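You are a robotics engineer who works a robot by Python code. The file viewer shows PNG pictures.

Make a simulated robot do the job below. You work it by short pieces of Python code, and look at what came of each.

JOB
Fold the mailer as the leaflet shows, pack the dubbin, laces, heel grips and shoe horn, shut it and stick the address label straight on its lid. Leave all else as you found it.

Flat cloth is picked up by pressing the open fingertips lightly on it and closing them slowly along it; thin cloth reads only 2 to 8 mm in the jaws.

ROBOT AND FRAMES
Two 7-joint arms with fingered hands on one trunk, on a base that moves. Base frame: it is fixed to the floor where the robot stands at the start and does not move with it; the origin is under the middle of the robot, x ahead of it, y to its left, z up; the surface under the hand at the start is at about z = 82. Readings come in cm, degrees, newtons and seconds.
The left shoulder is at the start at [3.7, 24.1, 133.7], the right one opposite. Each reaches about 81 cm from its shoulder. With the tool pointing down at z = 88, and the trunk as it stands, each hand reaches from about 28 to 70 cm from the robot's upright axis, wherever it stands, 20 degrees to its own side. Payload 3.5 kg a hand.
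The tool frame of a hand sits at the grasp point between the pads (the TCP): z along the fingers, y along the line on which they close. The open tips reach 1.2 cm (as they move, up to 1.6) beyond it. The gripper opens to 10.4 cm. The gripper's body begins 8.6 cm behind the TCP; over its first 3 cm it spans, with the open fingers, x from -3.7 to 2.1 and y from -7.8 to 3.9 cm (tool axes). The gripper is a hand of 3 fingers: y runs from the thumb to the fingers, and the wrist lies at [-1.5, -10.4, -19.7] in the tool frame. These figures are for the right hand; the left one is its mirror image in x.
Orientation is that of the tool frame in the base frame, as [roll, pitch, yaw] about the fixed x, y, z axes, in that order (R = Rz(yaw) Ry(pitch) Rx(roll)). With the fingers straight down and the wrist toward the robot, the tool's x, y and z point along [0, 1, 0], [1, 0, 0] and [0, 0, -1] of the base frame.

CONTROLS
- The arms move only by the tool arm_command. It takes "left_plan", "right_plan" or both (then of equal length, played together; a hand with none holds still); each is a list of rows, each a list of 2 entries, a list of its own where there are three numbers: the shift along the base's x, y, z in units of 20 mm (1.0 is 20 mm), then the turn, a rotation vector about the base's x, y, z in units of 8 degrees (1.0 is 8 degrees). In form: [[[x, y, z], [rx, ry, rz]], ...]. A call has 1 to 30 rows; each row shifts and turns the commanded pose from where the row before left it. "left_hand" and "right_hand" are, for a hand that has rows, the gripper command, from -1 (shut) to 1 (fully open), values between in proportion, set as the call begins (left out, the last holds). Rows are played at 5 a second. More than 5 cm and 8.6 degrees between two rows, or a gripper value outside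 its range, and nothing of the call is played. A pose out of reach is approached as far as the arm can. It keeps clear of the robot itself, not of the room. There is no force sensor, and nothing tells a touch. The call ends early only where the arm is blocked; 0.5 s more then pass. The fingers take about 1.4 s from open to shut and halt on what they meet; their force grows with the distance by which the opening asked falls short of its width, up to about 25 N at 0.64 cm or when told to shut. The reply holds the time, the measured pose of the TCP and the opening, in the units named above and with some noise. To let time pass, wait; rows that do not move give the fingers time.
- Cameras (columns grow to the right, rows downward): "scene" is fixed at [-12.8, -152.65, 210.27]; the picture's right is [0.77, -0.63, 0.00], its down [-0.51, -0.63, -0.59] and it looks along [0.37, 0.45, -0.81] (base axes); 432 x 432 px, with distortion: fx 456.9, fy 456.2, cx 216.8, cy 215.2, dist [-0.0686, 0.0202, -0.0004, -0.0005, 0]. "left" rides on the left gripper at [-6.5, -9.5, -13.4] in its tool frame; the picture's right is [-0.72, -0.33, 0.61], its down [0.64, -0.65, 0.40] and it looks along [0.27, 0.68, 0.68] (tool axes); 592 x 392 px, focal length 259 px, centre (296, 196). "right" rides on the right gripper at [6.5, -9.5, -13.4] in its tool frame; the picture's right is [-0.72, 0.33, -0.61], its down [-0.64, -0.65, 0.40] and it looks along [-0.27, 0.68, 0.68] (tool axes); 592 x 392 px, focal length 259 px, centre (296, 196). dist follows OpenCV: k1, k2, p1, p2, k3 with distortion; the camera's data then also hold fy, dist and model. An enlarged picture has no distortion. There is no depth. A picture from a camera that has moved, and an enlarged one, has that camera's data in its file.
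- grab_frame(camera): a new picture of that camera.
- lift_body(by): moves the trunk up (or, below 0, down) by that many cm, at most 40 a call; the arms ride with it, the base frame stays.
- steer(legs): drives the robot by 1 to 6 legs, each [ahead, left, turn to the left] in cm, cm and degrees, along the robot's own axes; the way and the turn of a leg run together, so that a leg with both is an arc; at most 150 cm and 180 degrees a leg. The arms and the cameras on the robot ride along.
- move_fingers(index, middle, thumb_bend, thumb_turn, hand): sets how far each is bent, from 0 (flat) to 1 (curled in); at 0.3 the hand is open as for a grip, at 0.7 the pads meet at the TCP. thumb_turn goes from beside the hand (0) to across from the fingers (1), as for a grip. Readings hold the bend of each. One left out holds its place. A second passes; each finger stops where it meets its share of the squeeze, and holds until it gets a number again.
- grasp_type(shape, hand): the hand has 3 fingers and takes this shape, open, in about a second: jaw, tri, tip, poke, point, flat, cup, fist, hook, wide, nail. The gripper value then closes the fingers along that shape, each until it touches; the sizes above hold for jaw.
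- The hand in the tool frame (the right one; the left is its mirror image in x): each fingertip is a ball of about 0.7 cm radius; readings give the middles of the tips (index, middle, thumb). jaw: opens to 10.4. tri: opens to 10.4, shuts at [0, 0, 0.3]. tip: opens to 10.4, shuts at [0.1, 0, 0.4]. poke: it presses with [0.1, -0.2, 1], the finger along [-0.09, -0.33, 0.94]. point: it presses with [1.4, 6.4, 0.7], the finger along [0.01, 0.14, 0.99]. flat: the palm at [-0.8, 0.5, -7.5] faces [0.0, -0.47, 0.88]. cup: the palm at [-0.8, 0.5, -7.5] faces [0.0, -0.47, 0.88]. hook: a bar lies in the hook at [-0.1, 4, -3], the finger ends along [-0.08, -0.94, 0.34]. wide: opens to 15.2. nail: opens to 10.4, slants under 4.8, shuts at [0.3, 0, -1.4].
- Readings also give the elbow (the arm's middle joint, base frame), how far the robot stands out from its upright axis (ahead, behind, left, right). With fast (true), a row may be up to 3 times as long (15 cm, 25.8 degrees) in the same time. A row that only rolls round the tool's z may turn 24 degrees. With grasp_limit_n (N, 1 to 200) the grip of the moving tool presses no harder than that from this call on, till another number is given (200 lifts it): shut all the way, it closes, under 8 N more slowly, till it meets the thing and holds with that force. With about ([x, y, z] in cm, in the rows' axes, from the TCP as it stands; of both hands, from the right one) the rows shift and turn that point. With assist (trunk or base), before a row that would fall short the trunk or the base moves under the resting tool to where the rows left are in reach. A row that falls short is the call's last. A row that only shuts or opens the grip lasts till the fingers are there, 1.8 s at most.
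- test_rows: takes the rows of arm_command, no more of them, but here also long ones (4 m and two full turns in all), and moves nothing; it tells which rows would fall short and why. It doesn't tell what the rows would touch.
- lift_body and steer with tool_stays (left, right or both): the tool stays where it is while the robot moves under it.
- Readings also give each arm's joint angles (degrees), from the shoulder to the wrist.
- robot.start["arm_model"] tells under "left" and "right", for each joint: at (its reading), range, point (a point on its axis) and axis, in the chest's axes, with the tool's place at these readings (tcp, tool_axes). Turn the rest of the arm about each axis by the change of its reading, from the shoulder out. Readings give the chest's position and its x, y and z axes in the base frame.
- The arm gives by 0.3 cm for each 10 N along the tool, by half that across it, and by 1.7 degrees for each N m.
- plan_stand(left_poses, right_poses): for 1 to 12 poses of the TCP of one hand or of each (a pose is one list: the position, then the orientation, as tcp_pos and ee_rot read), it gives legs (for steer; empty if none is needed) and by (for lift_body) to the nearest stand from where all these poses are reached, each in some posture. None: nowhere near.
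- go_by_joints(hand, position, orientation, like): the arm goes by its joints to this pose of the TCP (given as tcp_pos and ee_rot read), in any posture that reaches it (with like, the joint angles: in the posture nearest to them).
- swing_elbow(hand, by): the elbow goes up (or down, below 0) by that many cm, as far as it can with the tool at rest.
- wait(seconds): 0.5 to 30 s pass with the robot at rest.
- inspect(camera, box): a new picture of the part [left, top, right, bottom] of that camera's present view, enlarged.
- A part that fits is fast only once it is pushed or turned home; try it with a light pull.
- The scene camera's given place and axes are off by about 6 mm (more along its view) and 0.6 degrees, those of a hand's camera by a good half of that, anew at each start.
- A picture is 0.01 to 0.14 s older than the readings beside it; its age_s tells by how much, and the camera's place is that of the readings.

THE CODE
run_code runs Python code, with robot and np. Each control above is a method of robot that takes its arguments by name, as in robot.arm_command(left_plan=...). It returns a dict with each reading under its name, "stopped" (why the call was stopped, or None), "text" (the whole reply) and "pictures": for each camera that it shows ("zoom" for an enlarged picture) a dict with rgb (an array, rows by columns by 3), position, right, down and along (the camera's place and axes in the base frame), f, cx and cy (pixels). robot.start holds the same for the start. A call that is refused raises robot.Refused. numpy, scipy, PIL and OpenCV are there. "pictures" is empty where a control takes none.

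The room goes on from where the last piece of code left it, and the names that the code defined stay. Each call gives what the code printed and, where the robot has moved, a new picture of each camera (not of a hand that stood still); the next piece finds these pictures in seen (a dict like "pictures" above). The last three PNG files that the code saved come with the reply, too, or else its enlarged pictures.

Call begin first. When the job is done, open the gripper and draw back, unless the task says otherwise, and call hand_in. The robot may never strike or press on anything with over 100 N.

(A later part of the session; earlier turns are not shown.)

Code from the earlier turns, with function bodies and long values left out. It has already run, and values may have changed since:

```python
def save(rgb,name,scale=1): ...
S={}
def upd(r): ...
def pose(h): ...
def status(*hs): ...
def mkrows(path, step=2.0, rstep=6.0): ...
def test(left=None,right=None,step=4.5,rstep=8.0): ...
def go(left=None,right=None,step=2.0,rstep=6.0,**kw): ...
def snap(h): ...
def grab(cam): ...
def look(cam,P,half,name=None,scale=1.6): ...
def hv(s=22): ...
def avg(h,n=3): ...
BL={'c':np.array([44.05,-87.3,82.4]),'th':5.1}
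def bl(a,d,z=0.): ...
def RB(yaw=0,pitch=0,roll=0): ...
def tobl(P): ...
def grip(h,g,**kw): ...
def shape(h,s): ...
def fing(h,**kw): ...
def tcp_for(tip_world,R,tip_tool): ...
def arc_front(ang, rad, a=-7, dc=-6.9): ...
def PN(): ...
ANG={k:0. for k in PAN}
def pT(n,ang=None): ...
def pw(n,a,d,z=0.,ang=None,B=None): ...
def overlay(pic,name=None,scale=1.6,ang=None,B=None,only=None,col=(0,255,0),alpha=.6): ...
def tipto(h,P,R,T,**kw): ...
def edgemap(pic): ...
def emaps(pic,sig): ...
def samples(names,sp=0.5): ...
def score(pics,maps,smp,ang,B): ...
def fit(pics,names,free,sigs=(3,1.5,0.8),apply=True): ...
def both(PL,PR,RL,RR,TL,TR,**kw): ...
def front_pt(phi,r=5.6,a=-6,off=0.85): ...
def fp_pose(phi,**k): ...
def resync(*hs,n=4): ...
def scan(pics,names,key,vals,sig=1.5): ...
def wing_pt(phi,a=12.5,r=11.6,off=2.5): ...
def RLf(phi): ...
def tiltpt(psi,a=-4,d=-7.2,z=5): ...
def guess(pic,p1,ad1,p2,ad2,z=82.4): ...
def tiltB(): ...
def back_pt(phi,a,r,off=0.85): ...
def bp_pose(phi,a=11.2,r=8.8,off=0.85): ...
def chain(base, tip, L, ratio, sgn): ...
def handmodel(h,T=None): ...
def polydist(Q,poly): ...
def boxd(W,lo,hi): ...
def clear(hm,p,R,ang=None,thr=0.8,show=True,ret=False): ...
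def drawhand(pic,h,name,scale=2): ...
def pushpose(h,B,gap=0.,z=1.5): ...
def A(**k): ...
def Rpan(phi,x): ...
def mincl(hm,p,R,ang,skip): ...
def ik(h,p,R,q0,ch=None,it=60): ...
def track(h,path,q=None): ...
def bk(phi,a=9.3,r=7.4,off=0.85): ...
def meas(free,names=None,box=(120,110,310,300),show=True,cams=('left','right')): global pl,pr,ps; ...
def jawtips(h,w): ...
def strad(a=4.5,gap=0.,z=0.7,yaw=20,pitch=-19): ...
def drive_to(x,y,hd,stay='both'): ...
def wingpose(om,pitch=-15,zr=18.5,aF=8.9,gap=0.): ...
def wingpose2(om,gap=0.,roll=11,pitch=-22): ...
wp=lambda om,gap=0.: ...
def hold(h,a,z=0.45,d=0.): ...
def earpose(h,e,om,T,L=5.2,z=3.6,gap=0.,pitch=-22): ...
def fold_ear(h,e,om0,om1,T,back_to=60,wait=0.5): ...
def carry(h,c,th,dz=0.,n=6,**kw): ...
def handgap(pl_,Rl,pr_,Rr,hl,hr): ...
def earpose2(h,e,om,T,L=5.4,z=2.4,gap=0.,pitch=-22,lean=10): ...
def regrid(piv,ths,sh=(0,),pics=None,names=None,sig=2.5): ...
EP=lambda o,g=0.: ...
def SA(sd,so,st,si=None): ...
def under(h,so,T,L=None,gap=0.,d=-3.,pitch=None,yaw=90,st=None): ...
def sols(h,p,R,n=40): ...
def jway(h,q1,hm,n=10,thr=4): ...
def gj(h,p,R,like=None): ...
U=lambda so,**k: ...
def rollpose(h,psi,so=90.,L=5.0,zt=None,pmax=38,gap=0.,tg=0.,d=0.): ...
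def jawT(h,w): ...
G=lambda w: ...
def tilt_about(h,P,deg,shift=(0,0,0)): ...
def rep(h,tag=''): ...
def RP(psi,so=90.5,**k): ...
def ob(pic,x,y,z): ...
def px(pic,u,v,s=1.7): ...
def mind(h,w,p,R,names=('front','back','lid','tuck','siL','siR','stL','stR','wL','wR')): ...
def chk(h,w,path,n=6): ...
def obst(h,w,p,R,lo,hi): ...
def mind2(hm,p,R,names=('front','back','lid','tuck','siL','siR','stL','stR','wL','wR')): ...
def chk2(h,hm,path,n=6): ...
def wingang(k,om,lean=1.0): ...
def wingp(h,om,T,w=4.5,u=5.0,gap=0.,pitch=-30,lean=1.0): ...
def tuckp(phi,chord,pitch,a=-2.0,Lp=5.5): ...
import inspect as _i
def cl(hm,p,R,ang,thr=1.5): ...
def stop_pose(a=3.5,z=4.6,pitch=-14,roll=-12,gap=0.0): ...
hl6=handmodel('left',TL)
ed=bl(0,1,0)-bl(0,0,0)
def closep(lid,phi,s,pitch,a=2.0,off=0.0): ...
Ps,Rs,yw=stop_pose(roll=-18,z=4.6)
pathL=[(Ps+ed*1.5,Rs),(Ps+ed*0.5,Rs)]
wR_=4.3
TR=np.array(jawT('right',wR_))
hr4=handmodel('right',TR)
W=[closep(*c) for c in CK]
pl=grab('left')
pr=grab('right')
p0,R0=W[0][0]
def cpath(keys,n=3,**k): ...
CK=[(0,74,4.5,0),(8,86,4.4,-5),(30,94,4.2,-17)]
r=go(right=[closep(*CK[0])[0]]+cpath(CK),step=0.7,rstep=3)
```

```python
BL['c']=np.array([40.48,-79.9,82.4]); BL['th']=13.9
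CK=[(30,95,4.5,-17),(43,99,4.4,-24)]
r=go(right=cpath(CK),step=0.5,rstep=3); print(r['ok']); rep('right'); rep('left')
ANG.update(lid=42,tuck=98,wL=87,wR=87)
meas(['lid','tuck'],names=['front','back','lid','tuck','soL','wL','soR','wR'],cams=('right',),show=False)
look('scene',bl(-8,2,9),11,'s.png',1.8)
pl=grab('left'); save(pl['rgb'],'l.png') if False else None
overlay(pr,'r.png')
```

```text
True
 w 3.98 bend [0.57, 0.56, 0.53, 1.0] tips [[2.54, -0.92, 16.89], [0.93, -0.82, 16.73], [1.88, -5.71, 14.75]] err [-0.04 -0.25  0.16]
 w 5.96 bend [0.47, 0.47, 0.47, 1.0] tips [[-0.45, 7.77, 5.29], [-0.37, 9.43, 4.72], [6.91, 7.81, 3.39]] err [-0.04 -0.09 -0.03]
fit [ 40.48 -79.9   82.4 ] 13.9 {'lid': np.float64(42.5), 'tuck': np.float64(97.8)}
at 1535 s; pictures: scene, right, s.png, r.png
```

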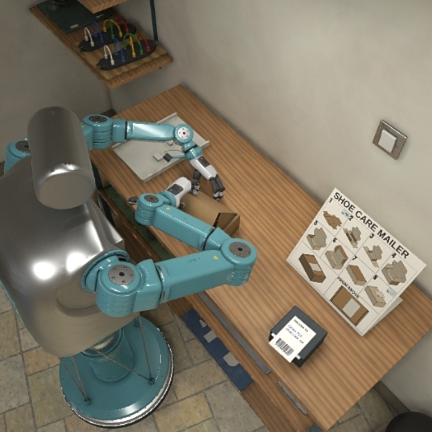

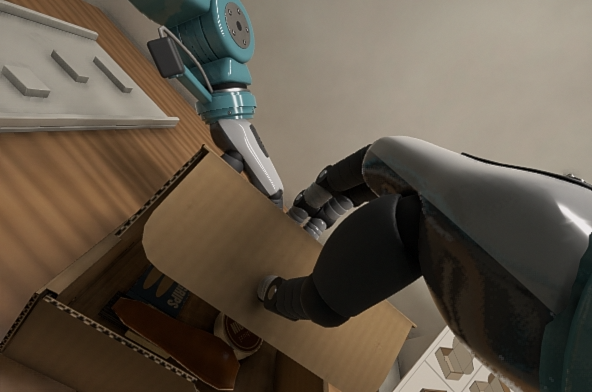

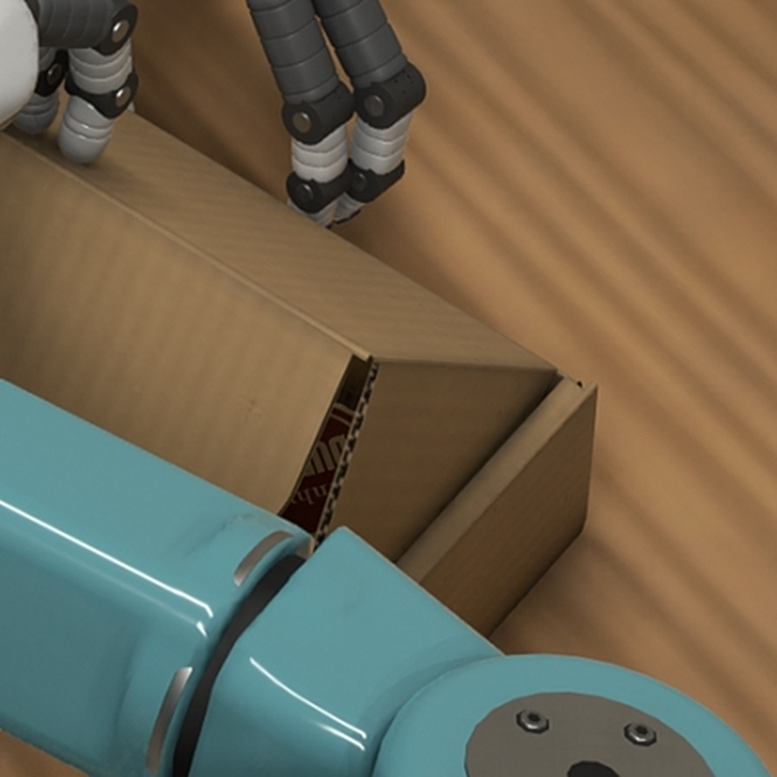

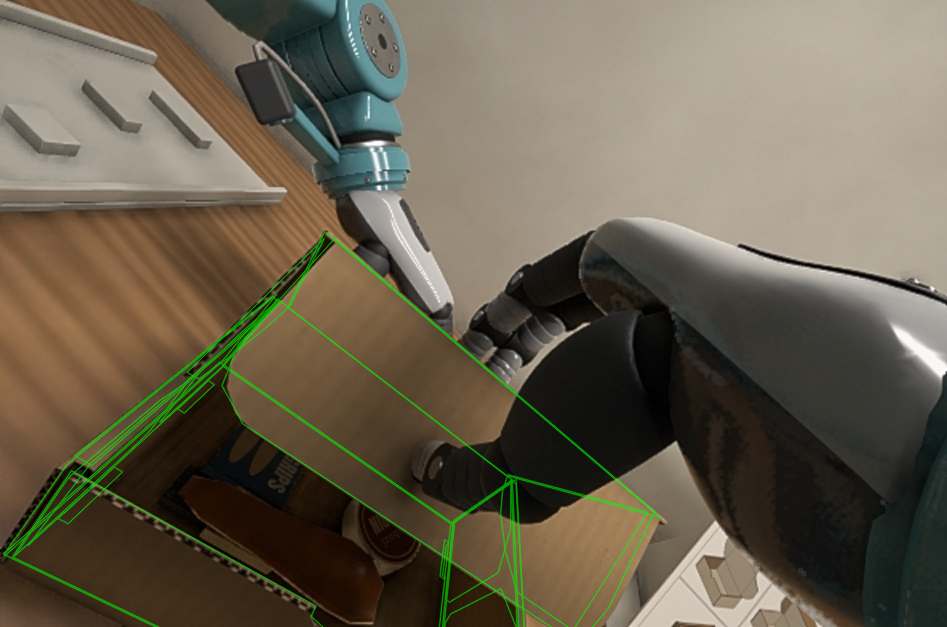

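```python
CK=[(43,99,4.4,-24),(50,103,4.3,-30),(57,106.5,4.2,-35)]
r=go(right=cpath(CK),step=0.5,rstep=3); print(r['ok']); rep('right'); rep('left')
ANG.update(lid=56,tuck=104)
meas(['lid','tuck','front'],names=['front','lid','tuck'],cams=('right',),show=False)
print('tip',tobl(pw('tuck',0,35.1,-0.15)),'front top inner',tobl(pw('front',3,-14.4,0.15)))
look('scene',bl(-4,-3,9),13,'s.png',1.8)
overlay(pr,'r.png'); overlay(grab('left'),'l.png')
```

```text
True
 w 3.99 bend [0.57, 0.56, 0.53, 1.0] tips [[2.65, -2.33, 14.26], [1.04, -2.2, 14.12], [2.13, -6.69, 11.3]] err [ 0.07 -0.31  0.05]
 w 6.01 bend [0.47, 0.47, 0.47, 1.0] tips [[-0.45, 7.78, 5.29], [-0.36, 9.45, 4.72], [6.9, 7.85, 3.4]] err [-0.04 -0.07 -0.03]
fit [ 40.48 -79.9   82.4 ] 13.9 {'lid': np.float64(56.4), 'tuck': np.float64(102.7), 'front': np.float64(89.9)}
tip [ 0.   -6.95  8.67] front top inner [ 3.   -6.89  7.23]
at 1540 s; pictures: scene, right, s.png, r.png, l.png
```

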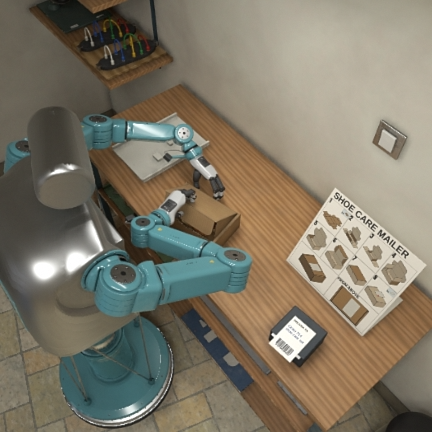

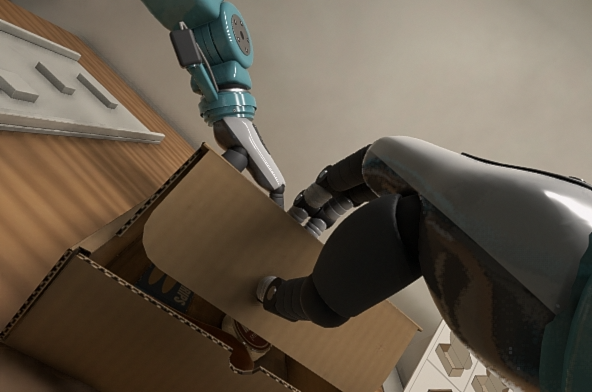

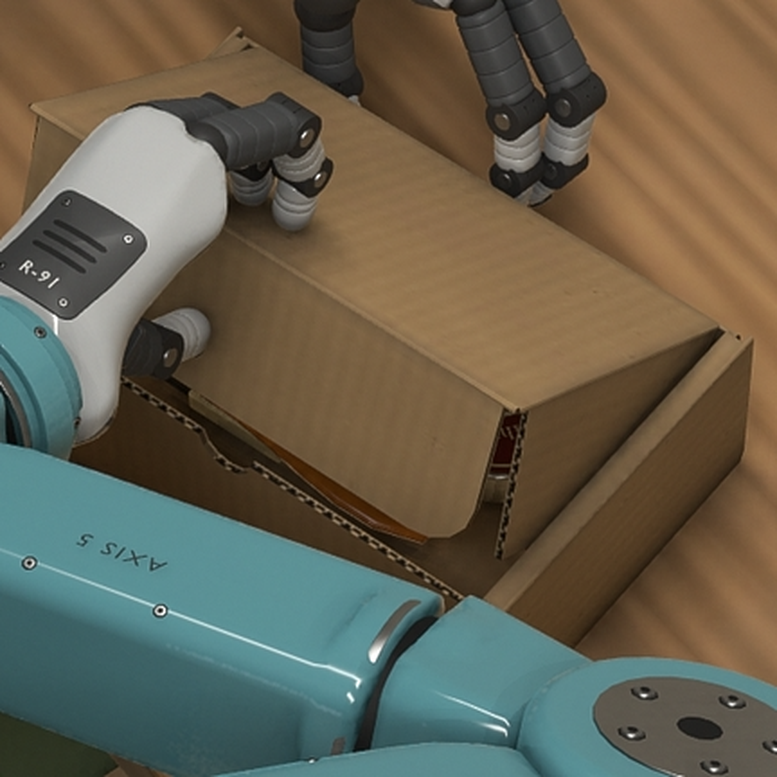

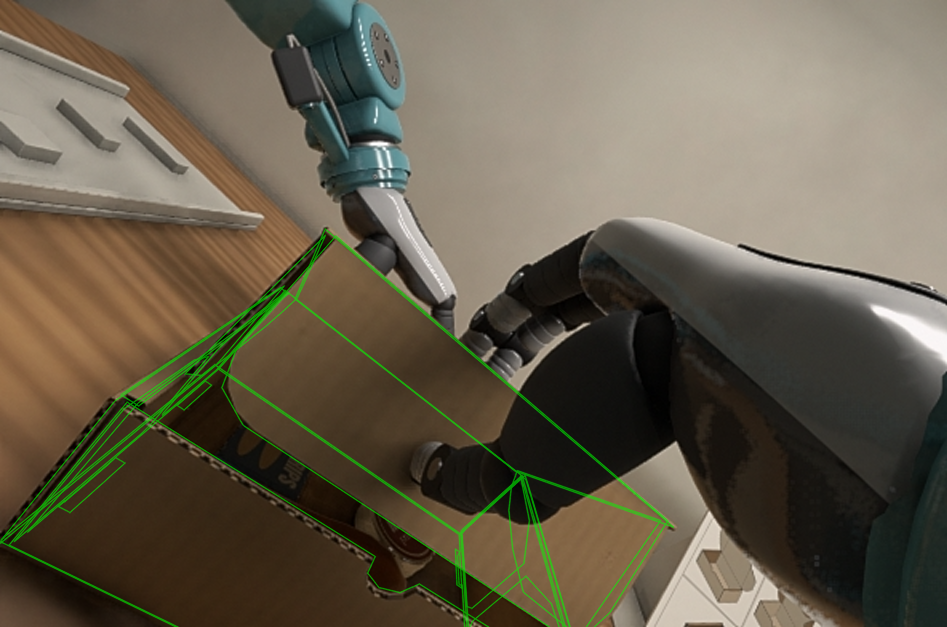

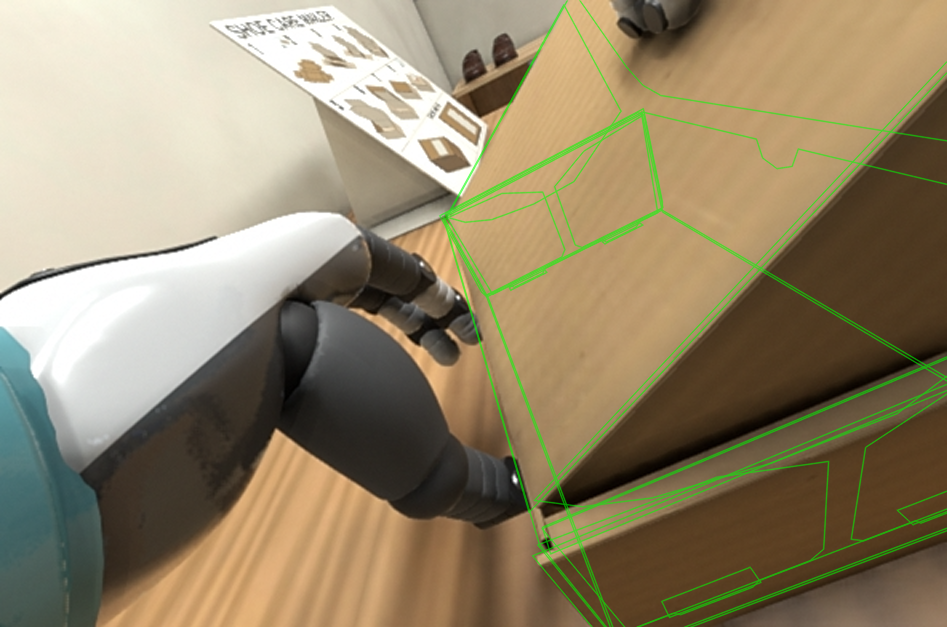

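```python
CK=[(57,106.5,4.2,-35),(58,110,4.2,-37),(60.5,110.5,4.2,-39)]
r=go(right=cpath(CK,n=2),step=0.3,rstep=2); print(r['ok']); rep('right'); rep('left')
ANG.update(lid=60,tuck=107)
meas(['lid','tuck'],names=['front','lid','tuck'],cams=('right',),show=False)
print('tip',tobl(pw('tuck',0,35.1,-0.15)),'front top inner',tobl(pw('front',3,-14.4,0.15)))
look('scene',bl(-4,-4,9),10,'s.png',1.8)
overlay(pr,'r.png')
```

```text
True
 w 3.99 bend [0.57, 0.56, 0.52, 1.0] tips [[2.54, -2.41, 13.81], [0.93, -2.26, 13.67], [2.01, -6.55, 10.55]] err [-0.04 -0.22  0.25]
 w 6.18 bend [0.47, 0.47, 0.45, 0.99] tips [[-0.44, 7.8, 5.29], [-0.36, 9.47, 4.72], [6.9, 7.86, 3.46]] err [-0.03 -0.04 -0.02]
fit [ 40.48 -79.9   82.4 ] 13.9 {'lid': np.float64(59.8), 'tuck': np.float64(106.6)}
tip [ 0.   -6.57  7.71] front top inner [ 3.   -6.89  7.23]
at 1544 s; pictures: scene, right, s.png, r.png
```

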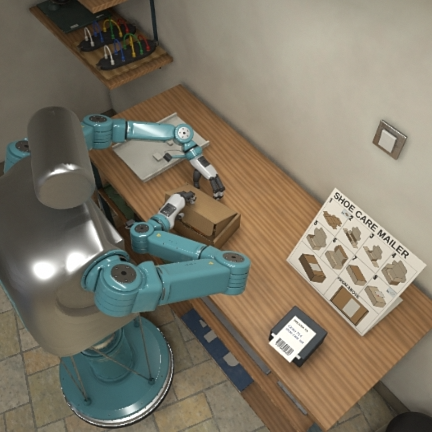

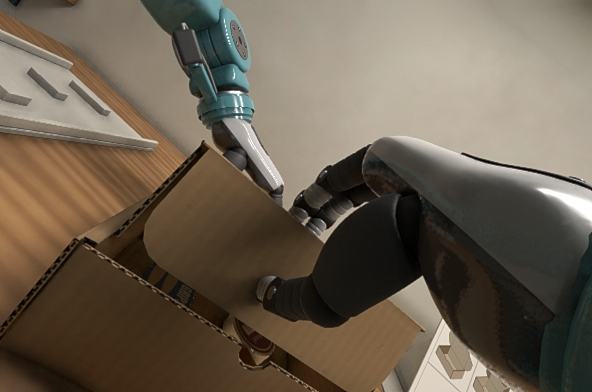

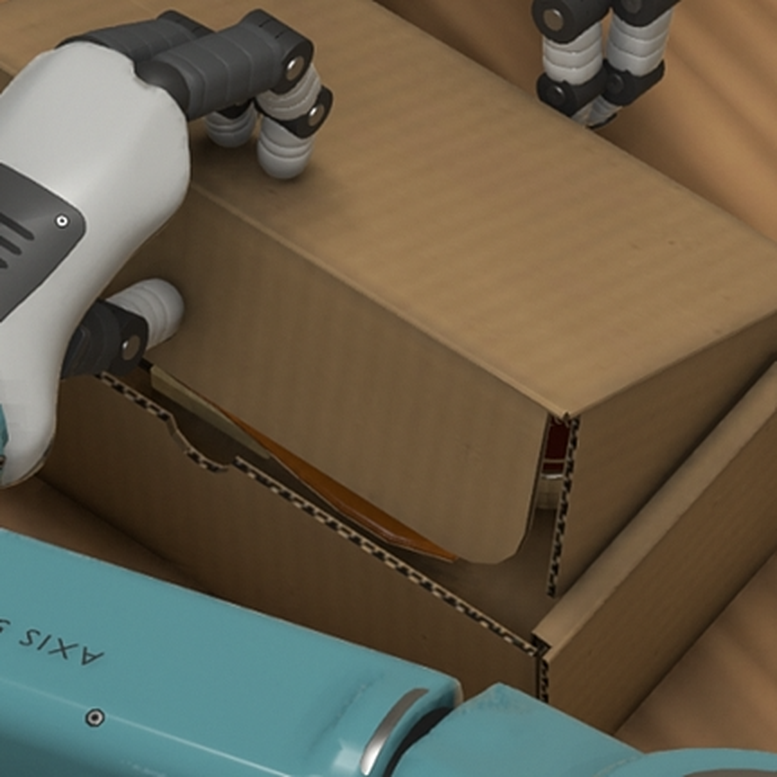

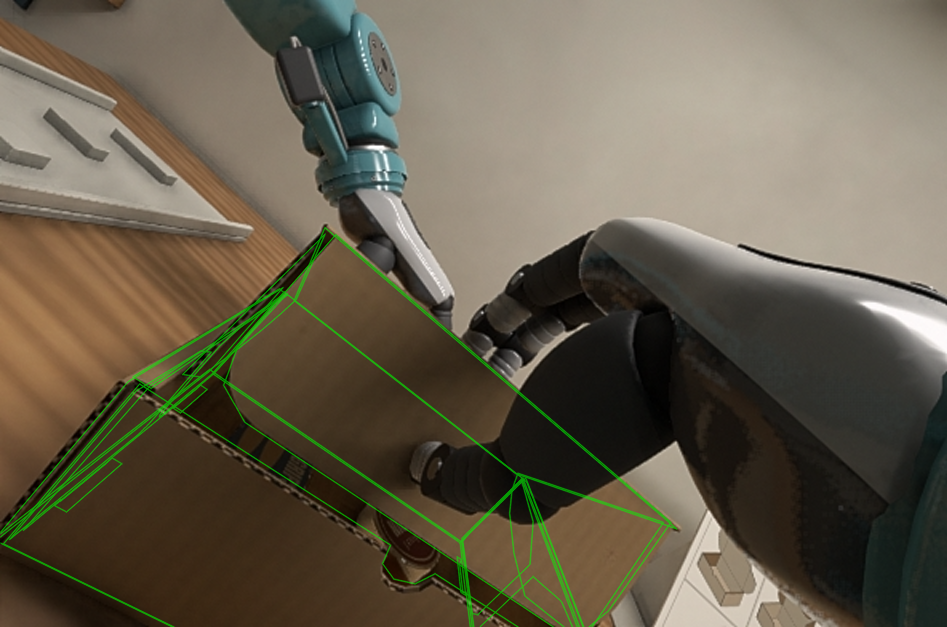

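```python
CK=[(60.5,110.5,4.2,-39),(64.5,110.5,4.2,-41),(69,108,4.2,-42)]
r=go(right=cpath(CK,n=2),step=0.3,rstep=2); print(r['ok']); rep('right'); rep('left')
ANG.update(lid=68,tuck=104)
meas(['lid','tuck'],names=['front','lid','tuck'],cams=('right',),show=False)
print('tip',tobl(pw('tuck',0,35.1,-0.15)),'front top inner',tobl(pw('front',3,-14.4,0.15)))
look('scene',bl(-4,-4,9),10,'s.png',1.8)
overlay(pr,'r.png')
```

```text
True
 w 4.0 bend [0.57, 0.56, 0.53, 1.0] tips [[2.63, -3.09, 12.1], [1.02, -2.94, 11.98], [2.1, -7.04, 8.62]] err [ 0.04 -0.24  0.31]
 w 5.98 bend [0.47, 0.47, 0.47, 1.0] tips [[-0.44, 7.81, 5.3], [-0.35, 9.47, 4.73], [6.9, 7.87, 3.38]] err [-0.02 -0.04 -0.01]
fit [ 40.48 -79.9   82.4 ] 13.9 {'lid': np.float64(68.1), 'tuck': np.float64(107.8)}
tip [ 0.   -6.37  5.72] front top inner [ 3.   -6.89  7.23]
at 1549 s; pictures: scene, right, s.png, r.png
```

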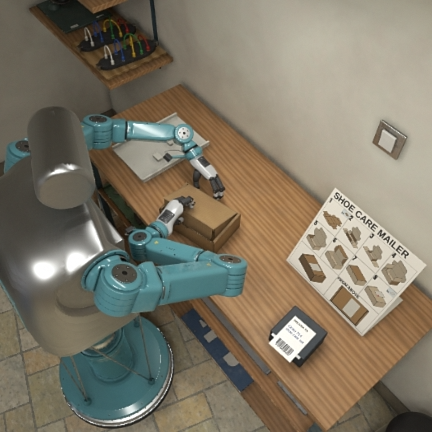

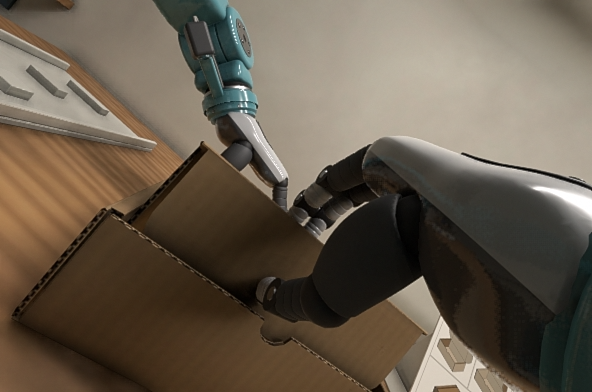

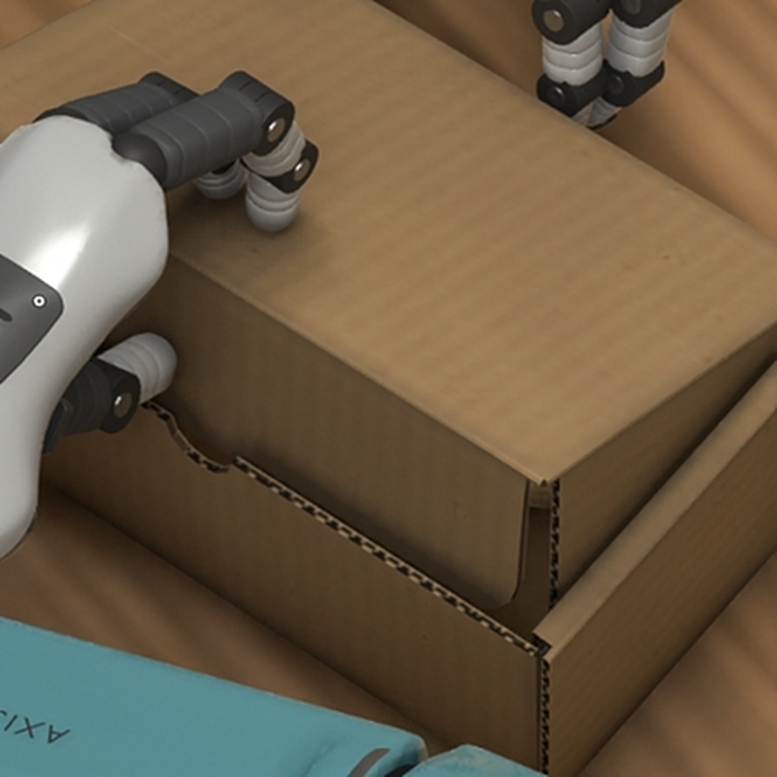

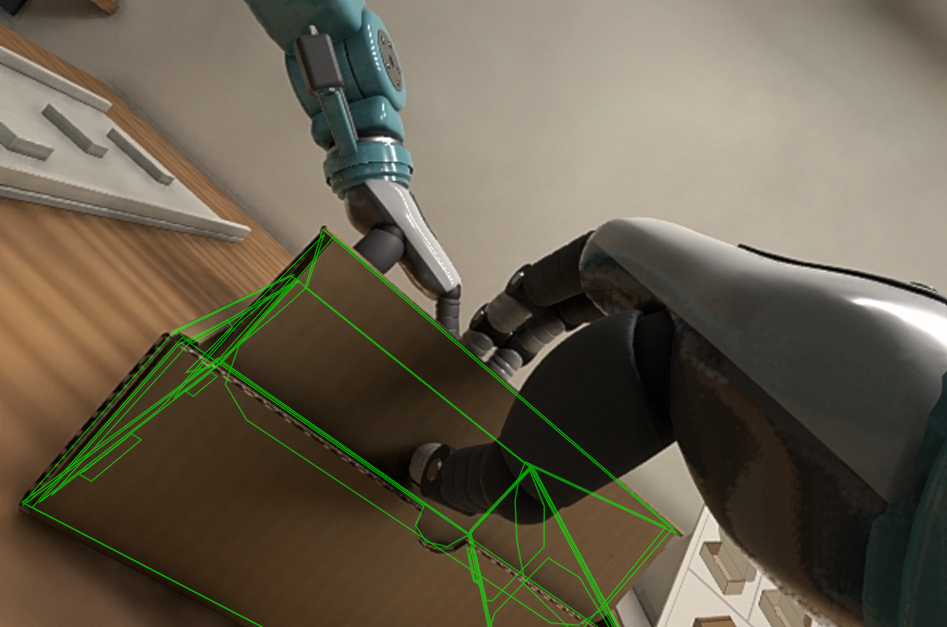

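```python
def lidp(lid,pitch,u=11.3,a=2.6,n=0.7,T=None):
    T=TR[0] if T is None else T
    L=np.radians(lid); d=7.15-u*np.sin(L)+n*np.cos(L); z=7.25+u*np.cos(L)+n*np.sin(L)
    R=RB(0,pitch); return (bl(a,d,z)-R@T,R)
Tn=np.array([0.6,2.55,0.35])
path=[lidp(70,-40,T=Tn),lidp(71.5,-32,T=Tn),lidp(73,-22,u=11.1),lidp(76,-14,u=11.1),lidp(81,-12,u=11.1)]
for p,R in path: print([np.round(tobl(p+R@t),2) for t in TR[[0,2]]])
r=go(right=path,step=0.4,rstep=3); print(r['ok']); rep('right'); rep('left')
ANG.update(lid=80,tuck=95)
meas(['lid'],names=['front','lid'],cams=('right','left'),show=False)
look('scene',bl(-2,-2,7),14,'s.png',1.8)
overlay(pr,'r.png'); overlay(pl,'l.png')
```

```text
[array([ 2.6 , -3.  , 11.97]), array([ 2.  , -7.49,  8.3 ])]
[array([ 2.6 , -3.09, 11.66]), array([ 2.  , -8.05,  8.65])]
[array([ 2.6 , -3.26, 11.16]), array([ 2.  , -8.67,  9.07])]
[array([ 2.6 , -3.45, 10.61]), array([ 2.  , -9.1 ,  9.29])]
[array([ 2.6 , -3.7 ,  9.68]), array([ 2.  , -9.39,  8.55])]
True
 w 3.98 bend [0.56, 0.56, 0.53, 1.0] tips [[2.55, -3.39, 11.03], [0.81, -3.36, 11.02], [1.86, -7.55, 7.94]] err [-0.09  0.93  0.3 ]
 w 6.04 bend [0.47, 0.47, 0.47, 1.0] tips [[-0.45, 7.78, 5.29], [-0.36, 9.45, 4.72], [6.88, 7.8, 3.36]] err [-0.04 -0.07 -0.03]
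fit [ 40.48 -79.9   82.4 ] 13.9 {'lid': np.float64(73.5)}
at 1555 s; pictures: scene, right, s.png, r.png, l.png
```

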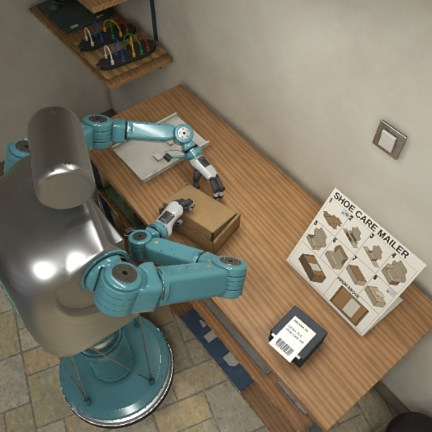

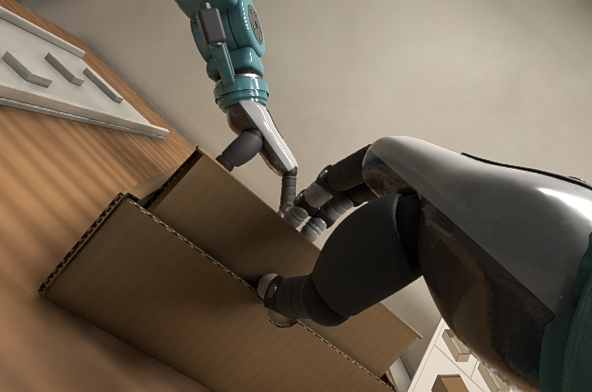

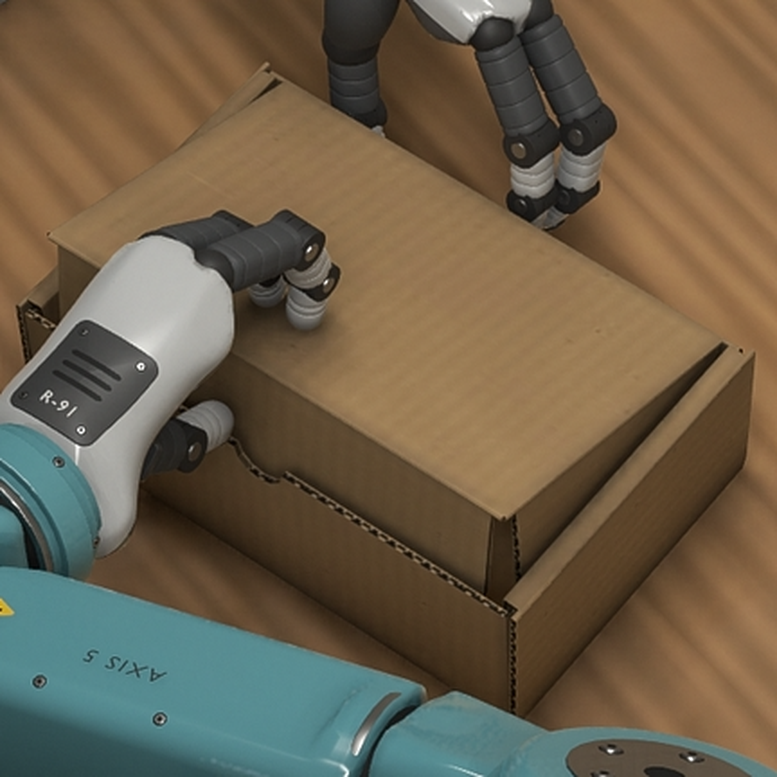

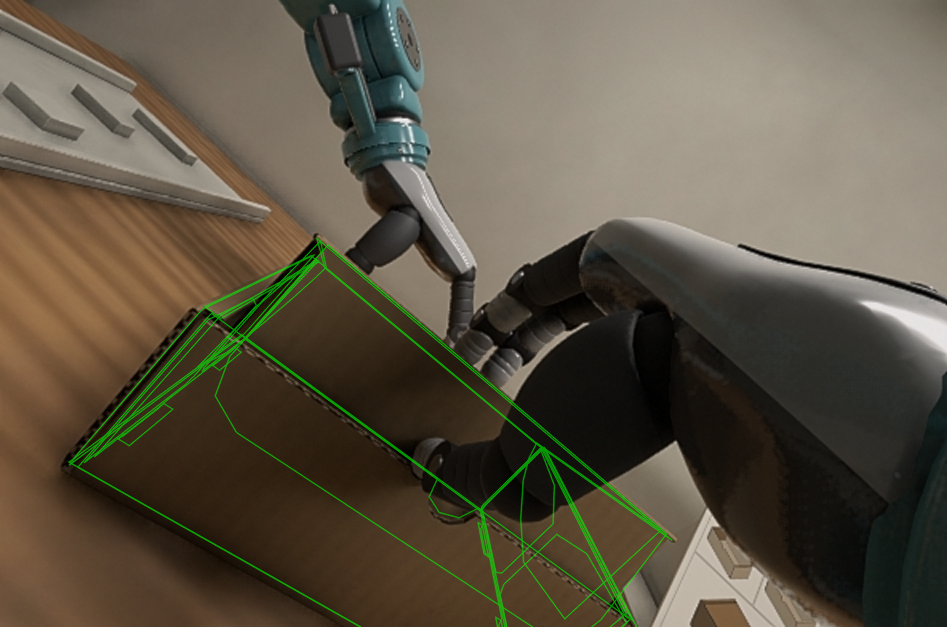

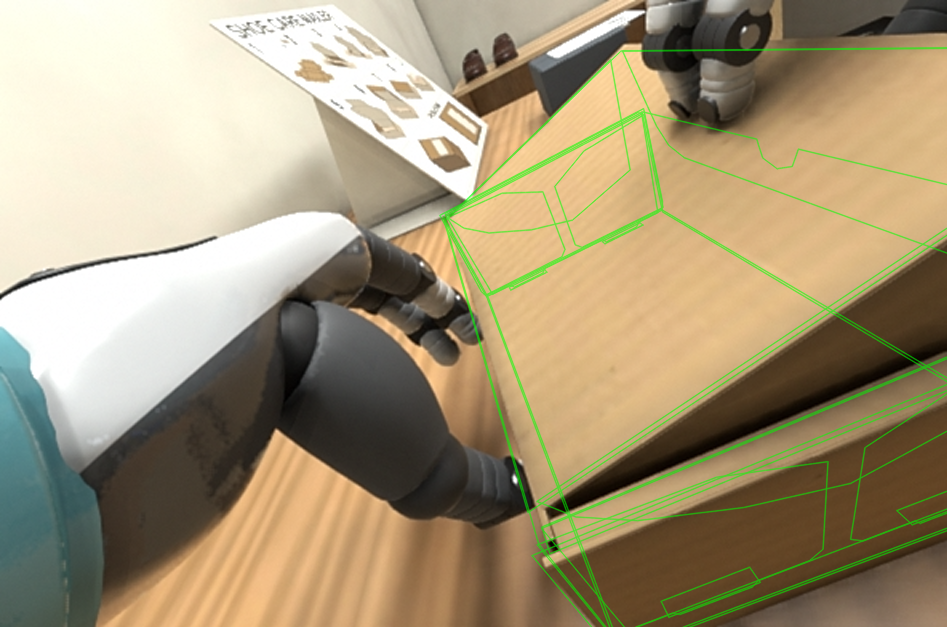

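```python
print(r['text'][:1500]); status()
print([ (j.get('range')) for j in robot.start['arm_model']['right']['joints']] if 'joints' in robot.start['arm_model']['right'] else robot.start['arm_model']['right'])
```

```text
t: 1552.0
left_tcp_pos: [47.67, -74.74, 86.95]
left_ee_rot: [165.2, 17.4, 13.7]
left_width: 5.8
left_shape: jaw
left_bend: [0.47, 0.47, 0.5, 1.0]
left_fingertips: [[-0.62, 3.75, 0.41], [1.14, 3.65, 0.43], [0.01, -3.65, 0.17]]
left_joint angles: [70.5, 25.2, -77.9, 58.3, 123.6, -55.8, -57.7]
left_elbow: [26.27, -45.88, 109.21]
right_tcp_pos: [34.56, -79.4, 92.14]
right_ee_rot: [141.5, 0.1, 103.9]
right_width: 3.98
right_shape: jaw
right_bend: [0.56, 0.56, 0.53, 1.0]
right_fingertips: [[0.64, 2.57, 0.38], [-1.1, 2.59, 0.41], [-0.04, -2.61, 0.21]]
right_joint angles: [69.5, 17.7, -113.9, 126.8, -24.3, -100.8, 100.4]
right_elbow: [25.17, -110.99, 106.46]
right joints allow a turn about the tool's z of: [0.0, -290.0]
trunk travel left (down, up): [-30.8, 44.6]
robot x, y, heading: [-6.37, -79.99, -0.6]
stands out: [60.8, 24.0, 41.4, 37.7]
chest position: [-1.87, -80.16, 121.37]
chest axes: [[0.9926, -0.0094, -0.121], [0.0094, 1.0, 0.0], [0.121, -0.0011, 0.9926]]
left p [ 47.67 -74.74  86.97] err [-0.06 -0.05 -0.03] roterr [-0.09 -0.07 -0.04] w 5.95 bend [0.47, 0.47, 0.48, 1.0] 
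   tips [[48.14, -78.46, 87.69], [49.74, -77.98, 87.12], [46.4, -71.34, 85.76]] 
   q [70.6, 25.2, -78.0, 58.3, 123.6, -55.8, -57.6] elbow [26.27, -45.88, 109.21]
right p [ 34.55 -79.41  92.13] err [0.92 0.13 0.3 ] roterr [  6.27 -25.75   0.02] w 3.98 bend [0.56, 0.56, 0.53, 1.0] 
   tips [[36.58, -78.25, 93.43], [37.03, -79.93, 93.42], [32.7, -79.91, 90.34]] 
   q [69.5, 17.7, -113.9, 126.8, -24.2, -100.8, 100.4] elbow [25.17, -110.99, 106.46]
{'at': [-19.13, 52.65, 8.58, 122.78, 37.83, -60.75, 23.89], 'range': [[-66.0, 170.0], [-23.0, 147.0], [-147.0, 147.0], [2.0, 144.0], [-164.0, 164.0], [-115.0, 115.0], [-172.0, 172.0]], 'point': [[2.0, -17.35, 0.0], [2.0, -24.05, 0.0], [0.2, -31.24, -5.19], [-1.2, -48.29, -17.9], [8.08, -47.19, -18.43], [25.61, -40.49, -15.93], [29.12, -40.49, -20.17]], 'axis': [[0.0, -1.0, 0.0], [-0.9448, 0.0, 0.3277], [-0.1988, -0.7949, -0.5732], [0.1165, -0.5999, 0.7915], [0.9258, 0.3542, 0.1322], [0.3126, -0.9138, 0.2591], [0.6379, -0.0002, -0.7701]], 'slides': [False, False, False, False, False, False, False], 'tcp': [36.95, -38.98, -35.16], 'tool_axes': [[-0.0008, 1.0, -0.0009], [0.9989, 0.0009, 0.0459], [0.0459, -0.0008, -0.9989]]}
at 1555 s; pictures: none, as the robot has not moved
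```

```python
print({k:v for k,v in r.items() if k not in ('text','pictures') and ('right' in k or k in('stopped','cut short'))})
ea=bl(1,0,0)-bl(0,0,0); ed=bl(0,1,0)-bl(0,0,0)
for n in (1,2,3):
    t=robot.test_rows(right_plan=[[[0,0,0],list(map(float,ea*1.0))]]*n); print(n,t['text'])
t=robot.test_rows(right_plan=[[[0,0,0],[0,0,0]]]); print(t['text'])
t=robot.test_rows(right_plan=[[[0,0,-1.0],[0,0,0]]]*2); print(t['text'])
```

```text
{'stopped': None, 'right_tcp_pos': [34.56, -79.4, 92.14], 'right_ee_rot': [141.5, 0.1, 103.9], 'right_width': 3.98, 'right_shape': 'jaw', 'right_bend': [0.56, 0.56, 0.53, 1.0], 'right_fingertips': [[0.64, 2.57, 0.38], [-1.1, 2.59, 0.41], [-0.04, -2.61, 0.21]], 'right_joint angles': [69.5, 17.7, -113.9, 126.8, -24.3, -100.8, 100.4], 'right_elbow': [25.17, -110.99, 106.46], "right joints allow a turn about the tool's z of": [0.0, -290.0]}
1 every row is in reach
right fingertips at the last pose, as now bent (base frame): [[36.7, -78.1, 93.1], [37.2, -79.7, 93.1], [32.5, -79.7, 90.6]]
2 every row is in reach
right fingertips at the last pose, as now bent (base frame): [[36.8, -78.0, 92.8], [37.3, -79.7, 92.7], [32.3, -79.8, 90.9]]
3 every row is in reach
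right fingertips at the last pose, as now bent (base frame): [[36.9, -78.0, 92.4], [37.3, -79.7, 92.3], [32.1, -79.8, 91.2]]
every row is in reach
right fingertips at the last pose, as now bent (base frame): [[36.6, -78.1, 93.5], [37.0, -79.8, 93.4], [32.7, -79.7, 90.3]]
every row is in reach
right fingertips at the last pose, as now bent (base frame): [[36.6, -78.1, 89.5], [37.0, -79.8, 89.4], [32.7, -79.7, 86.3]]
at 1555 s; pictures: scene
```

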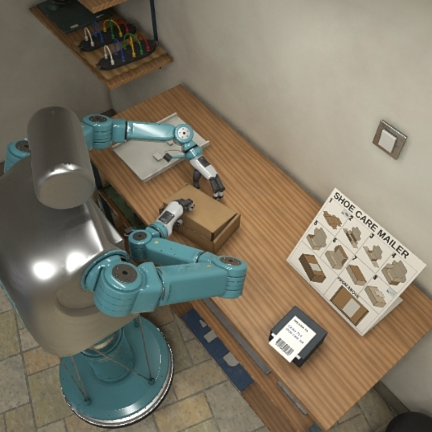

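```python
resync('right')
p,R=pose('right')
r=robot.arm_command(right_plan=[[[0,0,0.05],list(map(float,ea*0.3))]]); upd(r)
print(r['text'][:900]); rep('right'); status()
```

```text
t: 1557.3
left_tcp_pos: [47.68, -74.75, 86.95]
left_ee_rot: [165.2, 17.4, 13.7]
left_width: 5.83
left_shape: jaw
left_bend: [0.47, 0.47, 0.5, 1.0]
left_fingertips: [[-0.62, 3.75, 0.41], [1.14, 3.65, 0.43], [0.02, -3.85, 0.17]]
left_joint angles: [70.5, 25.3, -77.9, 58.3, 123.6, -55.8, -57.7]
left_elbow: [26.27, -45.88, 109.21]
right_tcp_pos: [34.51, -79.38, 92.14]
right_ee_rot: [143.8, -0.2, 103.8]
right_width: 4.02
right_shape: jaw
right_bend: [0.54, 0.54, 0.54, 1.0]
right_fingertips: [[0.6, 2.61, 0.41], [-1.16, 2.77, 0.42], [0.02, -2.8, 0.34]]
right_joint angles: [69.7, 18.2, -112.1, 127.6, -20.9, -100.0, 99.7]
right_elbow: [25.92, -111.23, 106.36]
right joints allow a turn about the tool's z of: [0.0, -300.0]
trunk travel left (down, up): [-30.8, 44.6]
robot x, y, heading: [-6.37, -79.99, -0.6]
stands out: [60.8, 24.0, 41.4, 37.9]
chest position: [-1.85, -80.16, 121.36]
chest axes: [[
 w 4.38 bend [0.52, 0.53, 0.54, 1.0] tips [[2.56, -2.96, 11.11], [0.94, -3.03, 11.24], [1.96, -7.85, 7.69]] err [ 0.05 -0.02  0.  ]
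left p [ 47.68 -74.74  86.97] err [-0.05 -0.05 -0.03] roterr [-0.09 -0.07 -0.04] w 6.05 bend [0.47, 0.47, 0.47, 1.0] 
   tips [[48.15, -78.46, 87.69], [49.75, -77.98, 87.12], [46.39, -71.33, 85.76]] 
   q [70.6, 25.3, -78.0, 58.3, 123.6, -55.8, -57.6] elbow [26.27, -45.88, 109.21]
right p [ 34.52 -79.37  92.14] err [-0.03  0.04  0.01] roterr [-0.19  2.43  0.  ] w 4.38 bend [0.52, 0.53, 0.54, 1.0] 
   tips [[36.99, -78.13, 93.52], [37.31, -79.72, 93.64], [32.39, -79.89, 90.1]] 
   q [69.7, 18.2, -112.2, 127.6, -21.0, -100.0, 99.7] elbow [25.98, -111.31, 106.6]
at 1558 s; pictures: scene, right
```

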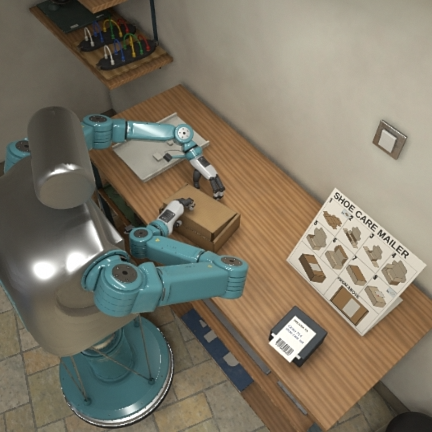

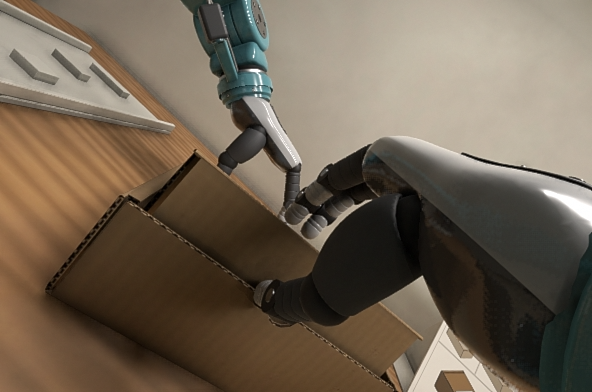

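```python
resync('right')
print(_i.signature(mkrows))
path=[lidp(74,-30,u=11.1),lidp(75,-22,u=11.1),lidp(77,-14,u=11.1)]
out=mkrows('right',path,0.4,3)
rows=out[0] if isinstance(out,tuple) else out
for x in rows: print(np.round(np.array(x).ravel(),3))
print(robot.test_rows(right_plan=rows)['text'])
```

```text
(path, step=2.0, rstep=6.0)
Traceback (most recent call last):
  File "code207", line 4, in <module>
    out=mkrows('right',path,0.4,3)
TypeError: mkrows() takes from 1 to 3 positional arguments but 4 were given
at 1560 s; pictures: scene
```

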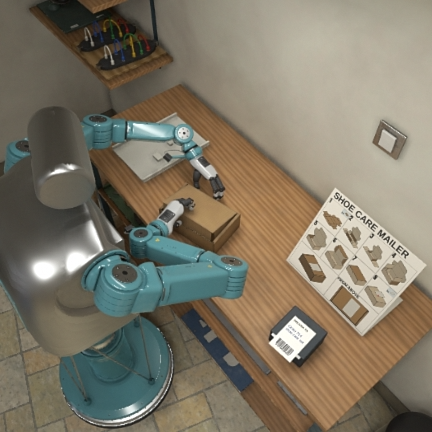

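```python
out=mkrows({'right':path},0.4,3)
print(type(out), len(out))
rows=out[0]['right'] if isinstance(out[0],dict) else out
for x in rows: print(np.round(np.array(x).ravel(),3))
print(robot.test_rows(right_plan=rows)['text'])
```

```text
<class 'tuple'> 2
[-0.05 -0.    0.02 -0.07  0.24  0.  ]
[-0.05 -0.    0.02 -0.07  0.24  0.  ]
[-0.05 -0.    0.02 -0.07  0.24  0.  ]
[-0.03 -0.01  0.03 -0.08  0.32  0.  ]
[-0.03 -0.01  0.03 -0.08  0.32  0.  ]
[-0.03 -0.01  0.03 -0.08  0.32  0.  ]
[-0.03 -0.01  0.   -0.08  0.32 -0.  ]
[-0.03 -0.01  0.   -0.08  0.32 -0.  ]
[-0.03 -0.01  0.   -0.08  0.32 -0.  ]
every row is in reach
right fingertips at the last pose, as now bent (base frame): [[36.6, -78.1, 92.9], [37.0, -79.7, 92.9], [31.1, -80.1, 91.5]]
at 1560 s; pictures: scene
```

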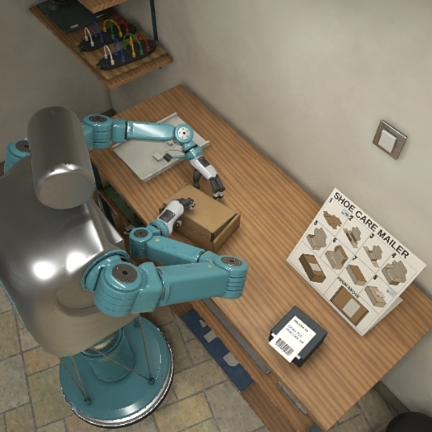

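```python
r=go(right=path[:1],step=0.4,rstep=3); print(r['ok'],r['t']); rep('right'); print(S['right_ee_rot'],S['right_joint angles'])
r=go(right=path[1:],step=0.4,rstep=3); print(r['ok'],r['t']); rep('right'); print(S['right_ee_rot'],S['right_joint angles'])
print([l for l in r['text'].split('\n') if not l.startswith(('left','right_','chest'))])
look('scene',bl(-2,-2,7),14,'s.png',1.6)
```

```text
True 1561.5
 w 4.38 bend [0.52, 0.53, 0.54, 1.0] tips [[2.72, -3.07, 11.05], [1.1, -3.12, 11.2], [2.09, -8.29, 8.19]] err [0.1  0.07 0.12]
[150.1, 0.3, 103.9] [71.5, 18.1, -108.4, 129.2, -11.4, -99.6, 97.6]
True 1564.1
 w 4.4 bend [0.52, 0.53, 0.54, 1.0] tips [[2.73, -3.34, 10.46], [0.99, -3.4, 10.53], [2.09, -9.14, 9.13]] err [0.1  0.01 0.12]
[165.9, 0.1, 104.1] [74.1, 18.9, -97.3, 128.8, 12.9, -96.4, 92.0]
['t: 1564.1', "right joints allow a turn about the tool's z of: [20.0, -80.0]", 'trunk travel left (down, up): [-30.8, 44.6]', 'robot x, y, heading: [-6.37, -79.99, -0.6]', 'stands out: [60.8, 24.0, 41.5, 37.5]']
at 1565 s; pictures: scene, right, s.png
```

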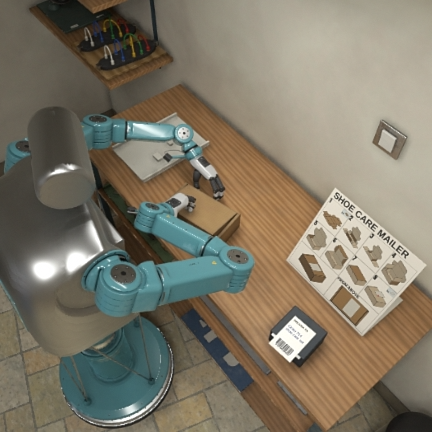

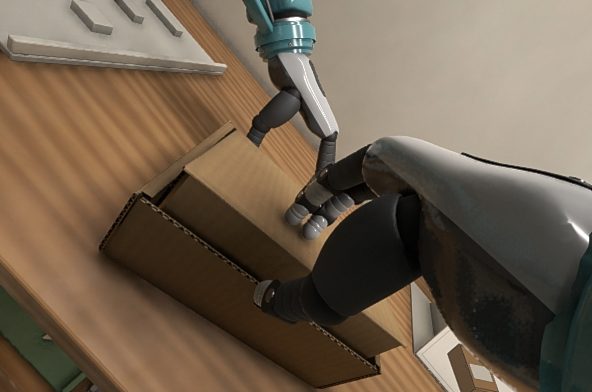

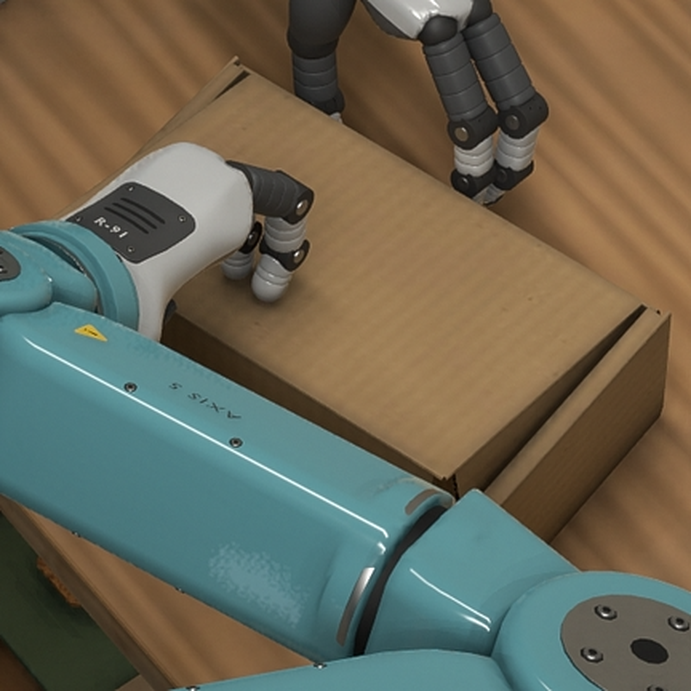

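```python
r=go(right=[lidp(84,-14,u=11.1)],step=0.4,rstep=3); rep('right','84')
r=go(right=[lidp(88,-14,u=11.1)],step=0.3,rstep=3); rep('right','88')
r=go(right=[lidp(91,-14,u=11.1)],step=0.2,rstep=3); rep('right','91')
ANG.update(lid=90,tuck=90,wL=88,wR=88)
pl=grab('left'); pr=grab('right')
look('scene',bl(-2,-2,7),14,'s.png',1.6); overlay(pr,'r.png',only=['front','lid','soL','stL']); overlay(pl,'l.png',only=['back','lid','soL','stL'])
```

```text
84 w 4.37 bend [0.52, 0.53, 0.54, 1.0] tips [[2.75, -3.58, 9.2], [0.99, -3.65, 9.26], [2.1, -9.38, 7.87]] err [0.12 0.08 0.18]
88 w 4.41 bend [0.52, 0.53, 0.54, 1.0] tips [[2.58, -3.52, 8.35], [0.84, -3.66, 8.44], [1.95, -9.33, 7.02]] err [-0.04  0.23  0.1 ]
91 w 4.38 bend [0.52, 0.53, 0.54, 1.0] tips [[2.67, -3.49, 7.77], [0.93, -3.64, 7.86], [2.04, -9.3, 6.43]] err [0.05 0.3  0.1 ]
at 1571 s; pictures: scene, right, s.png, r.png, l.png
```

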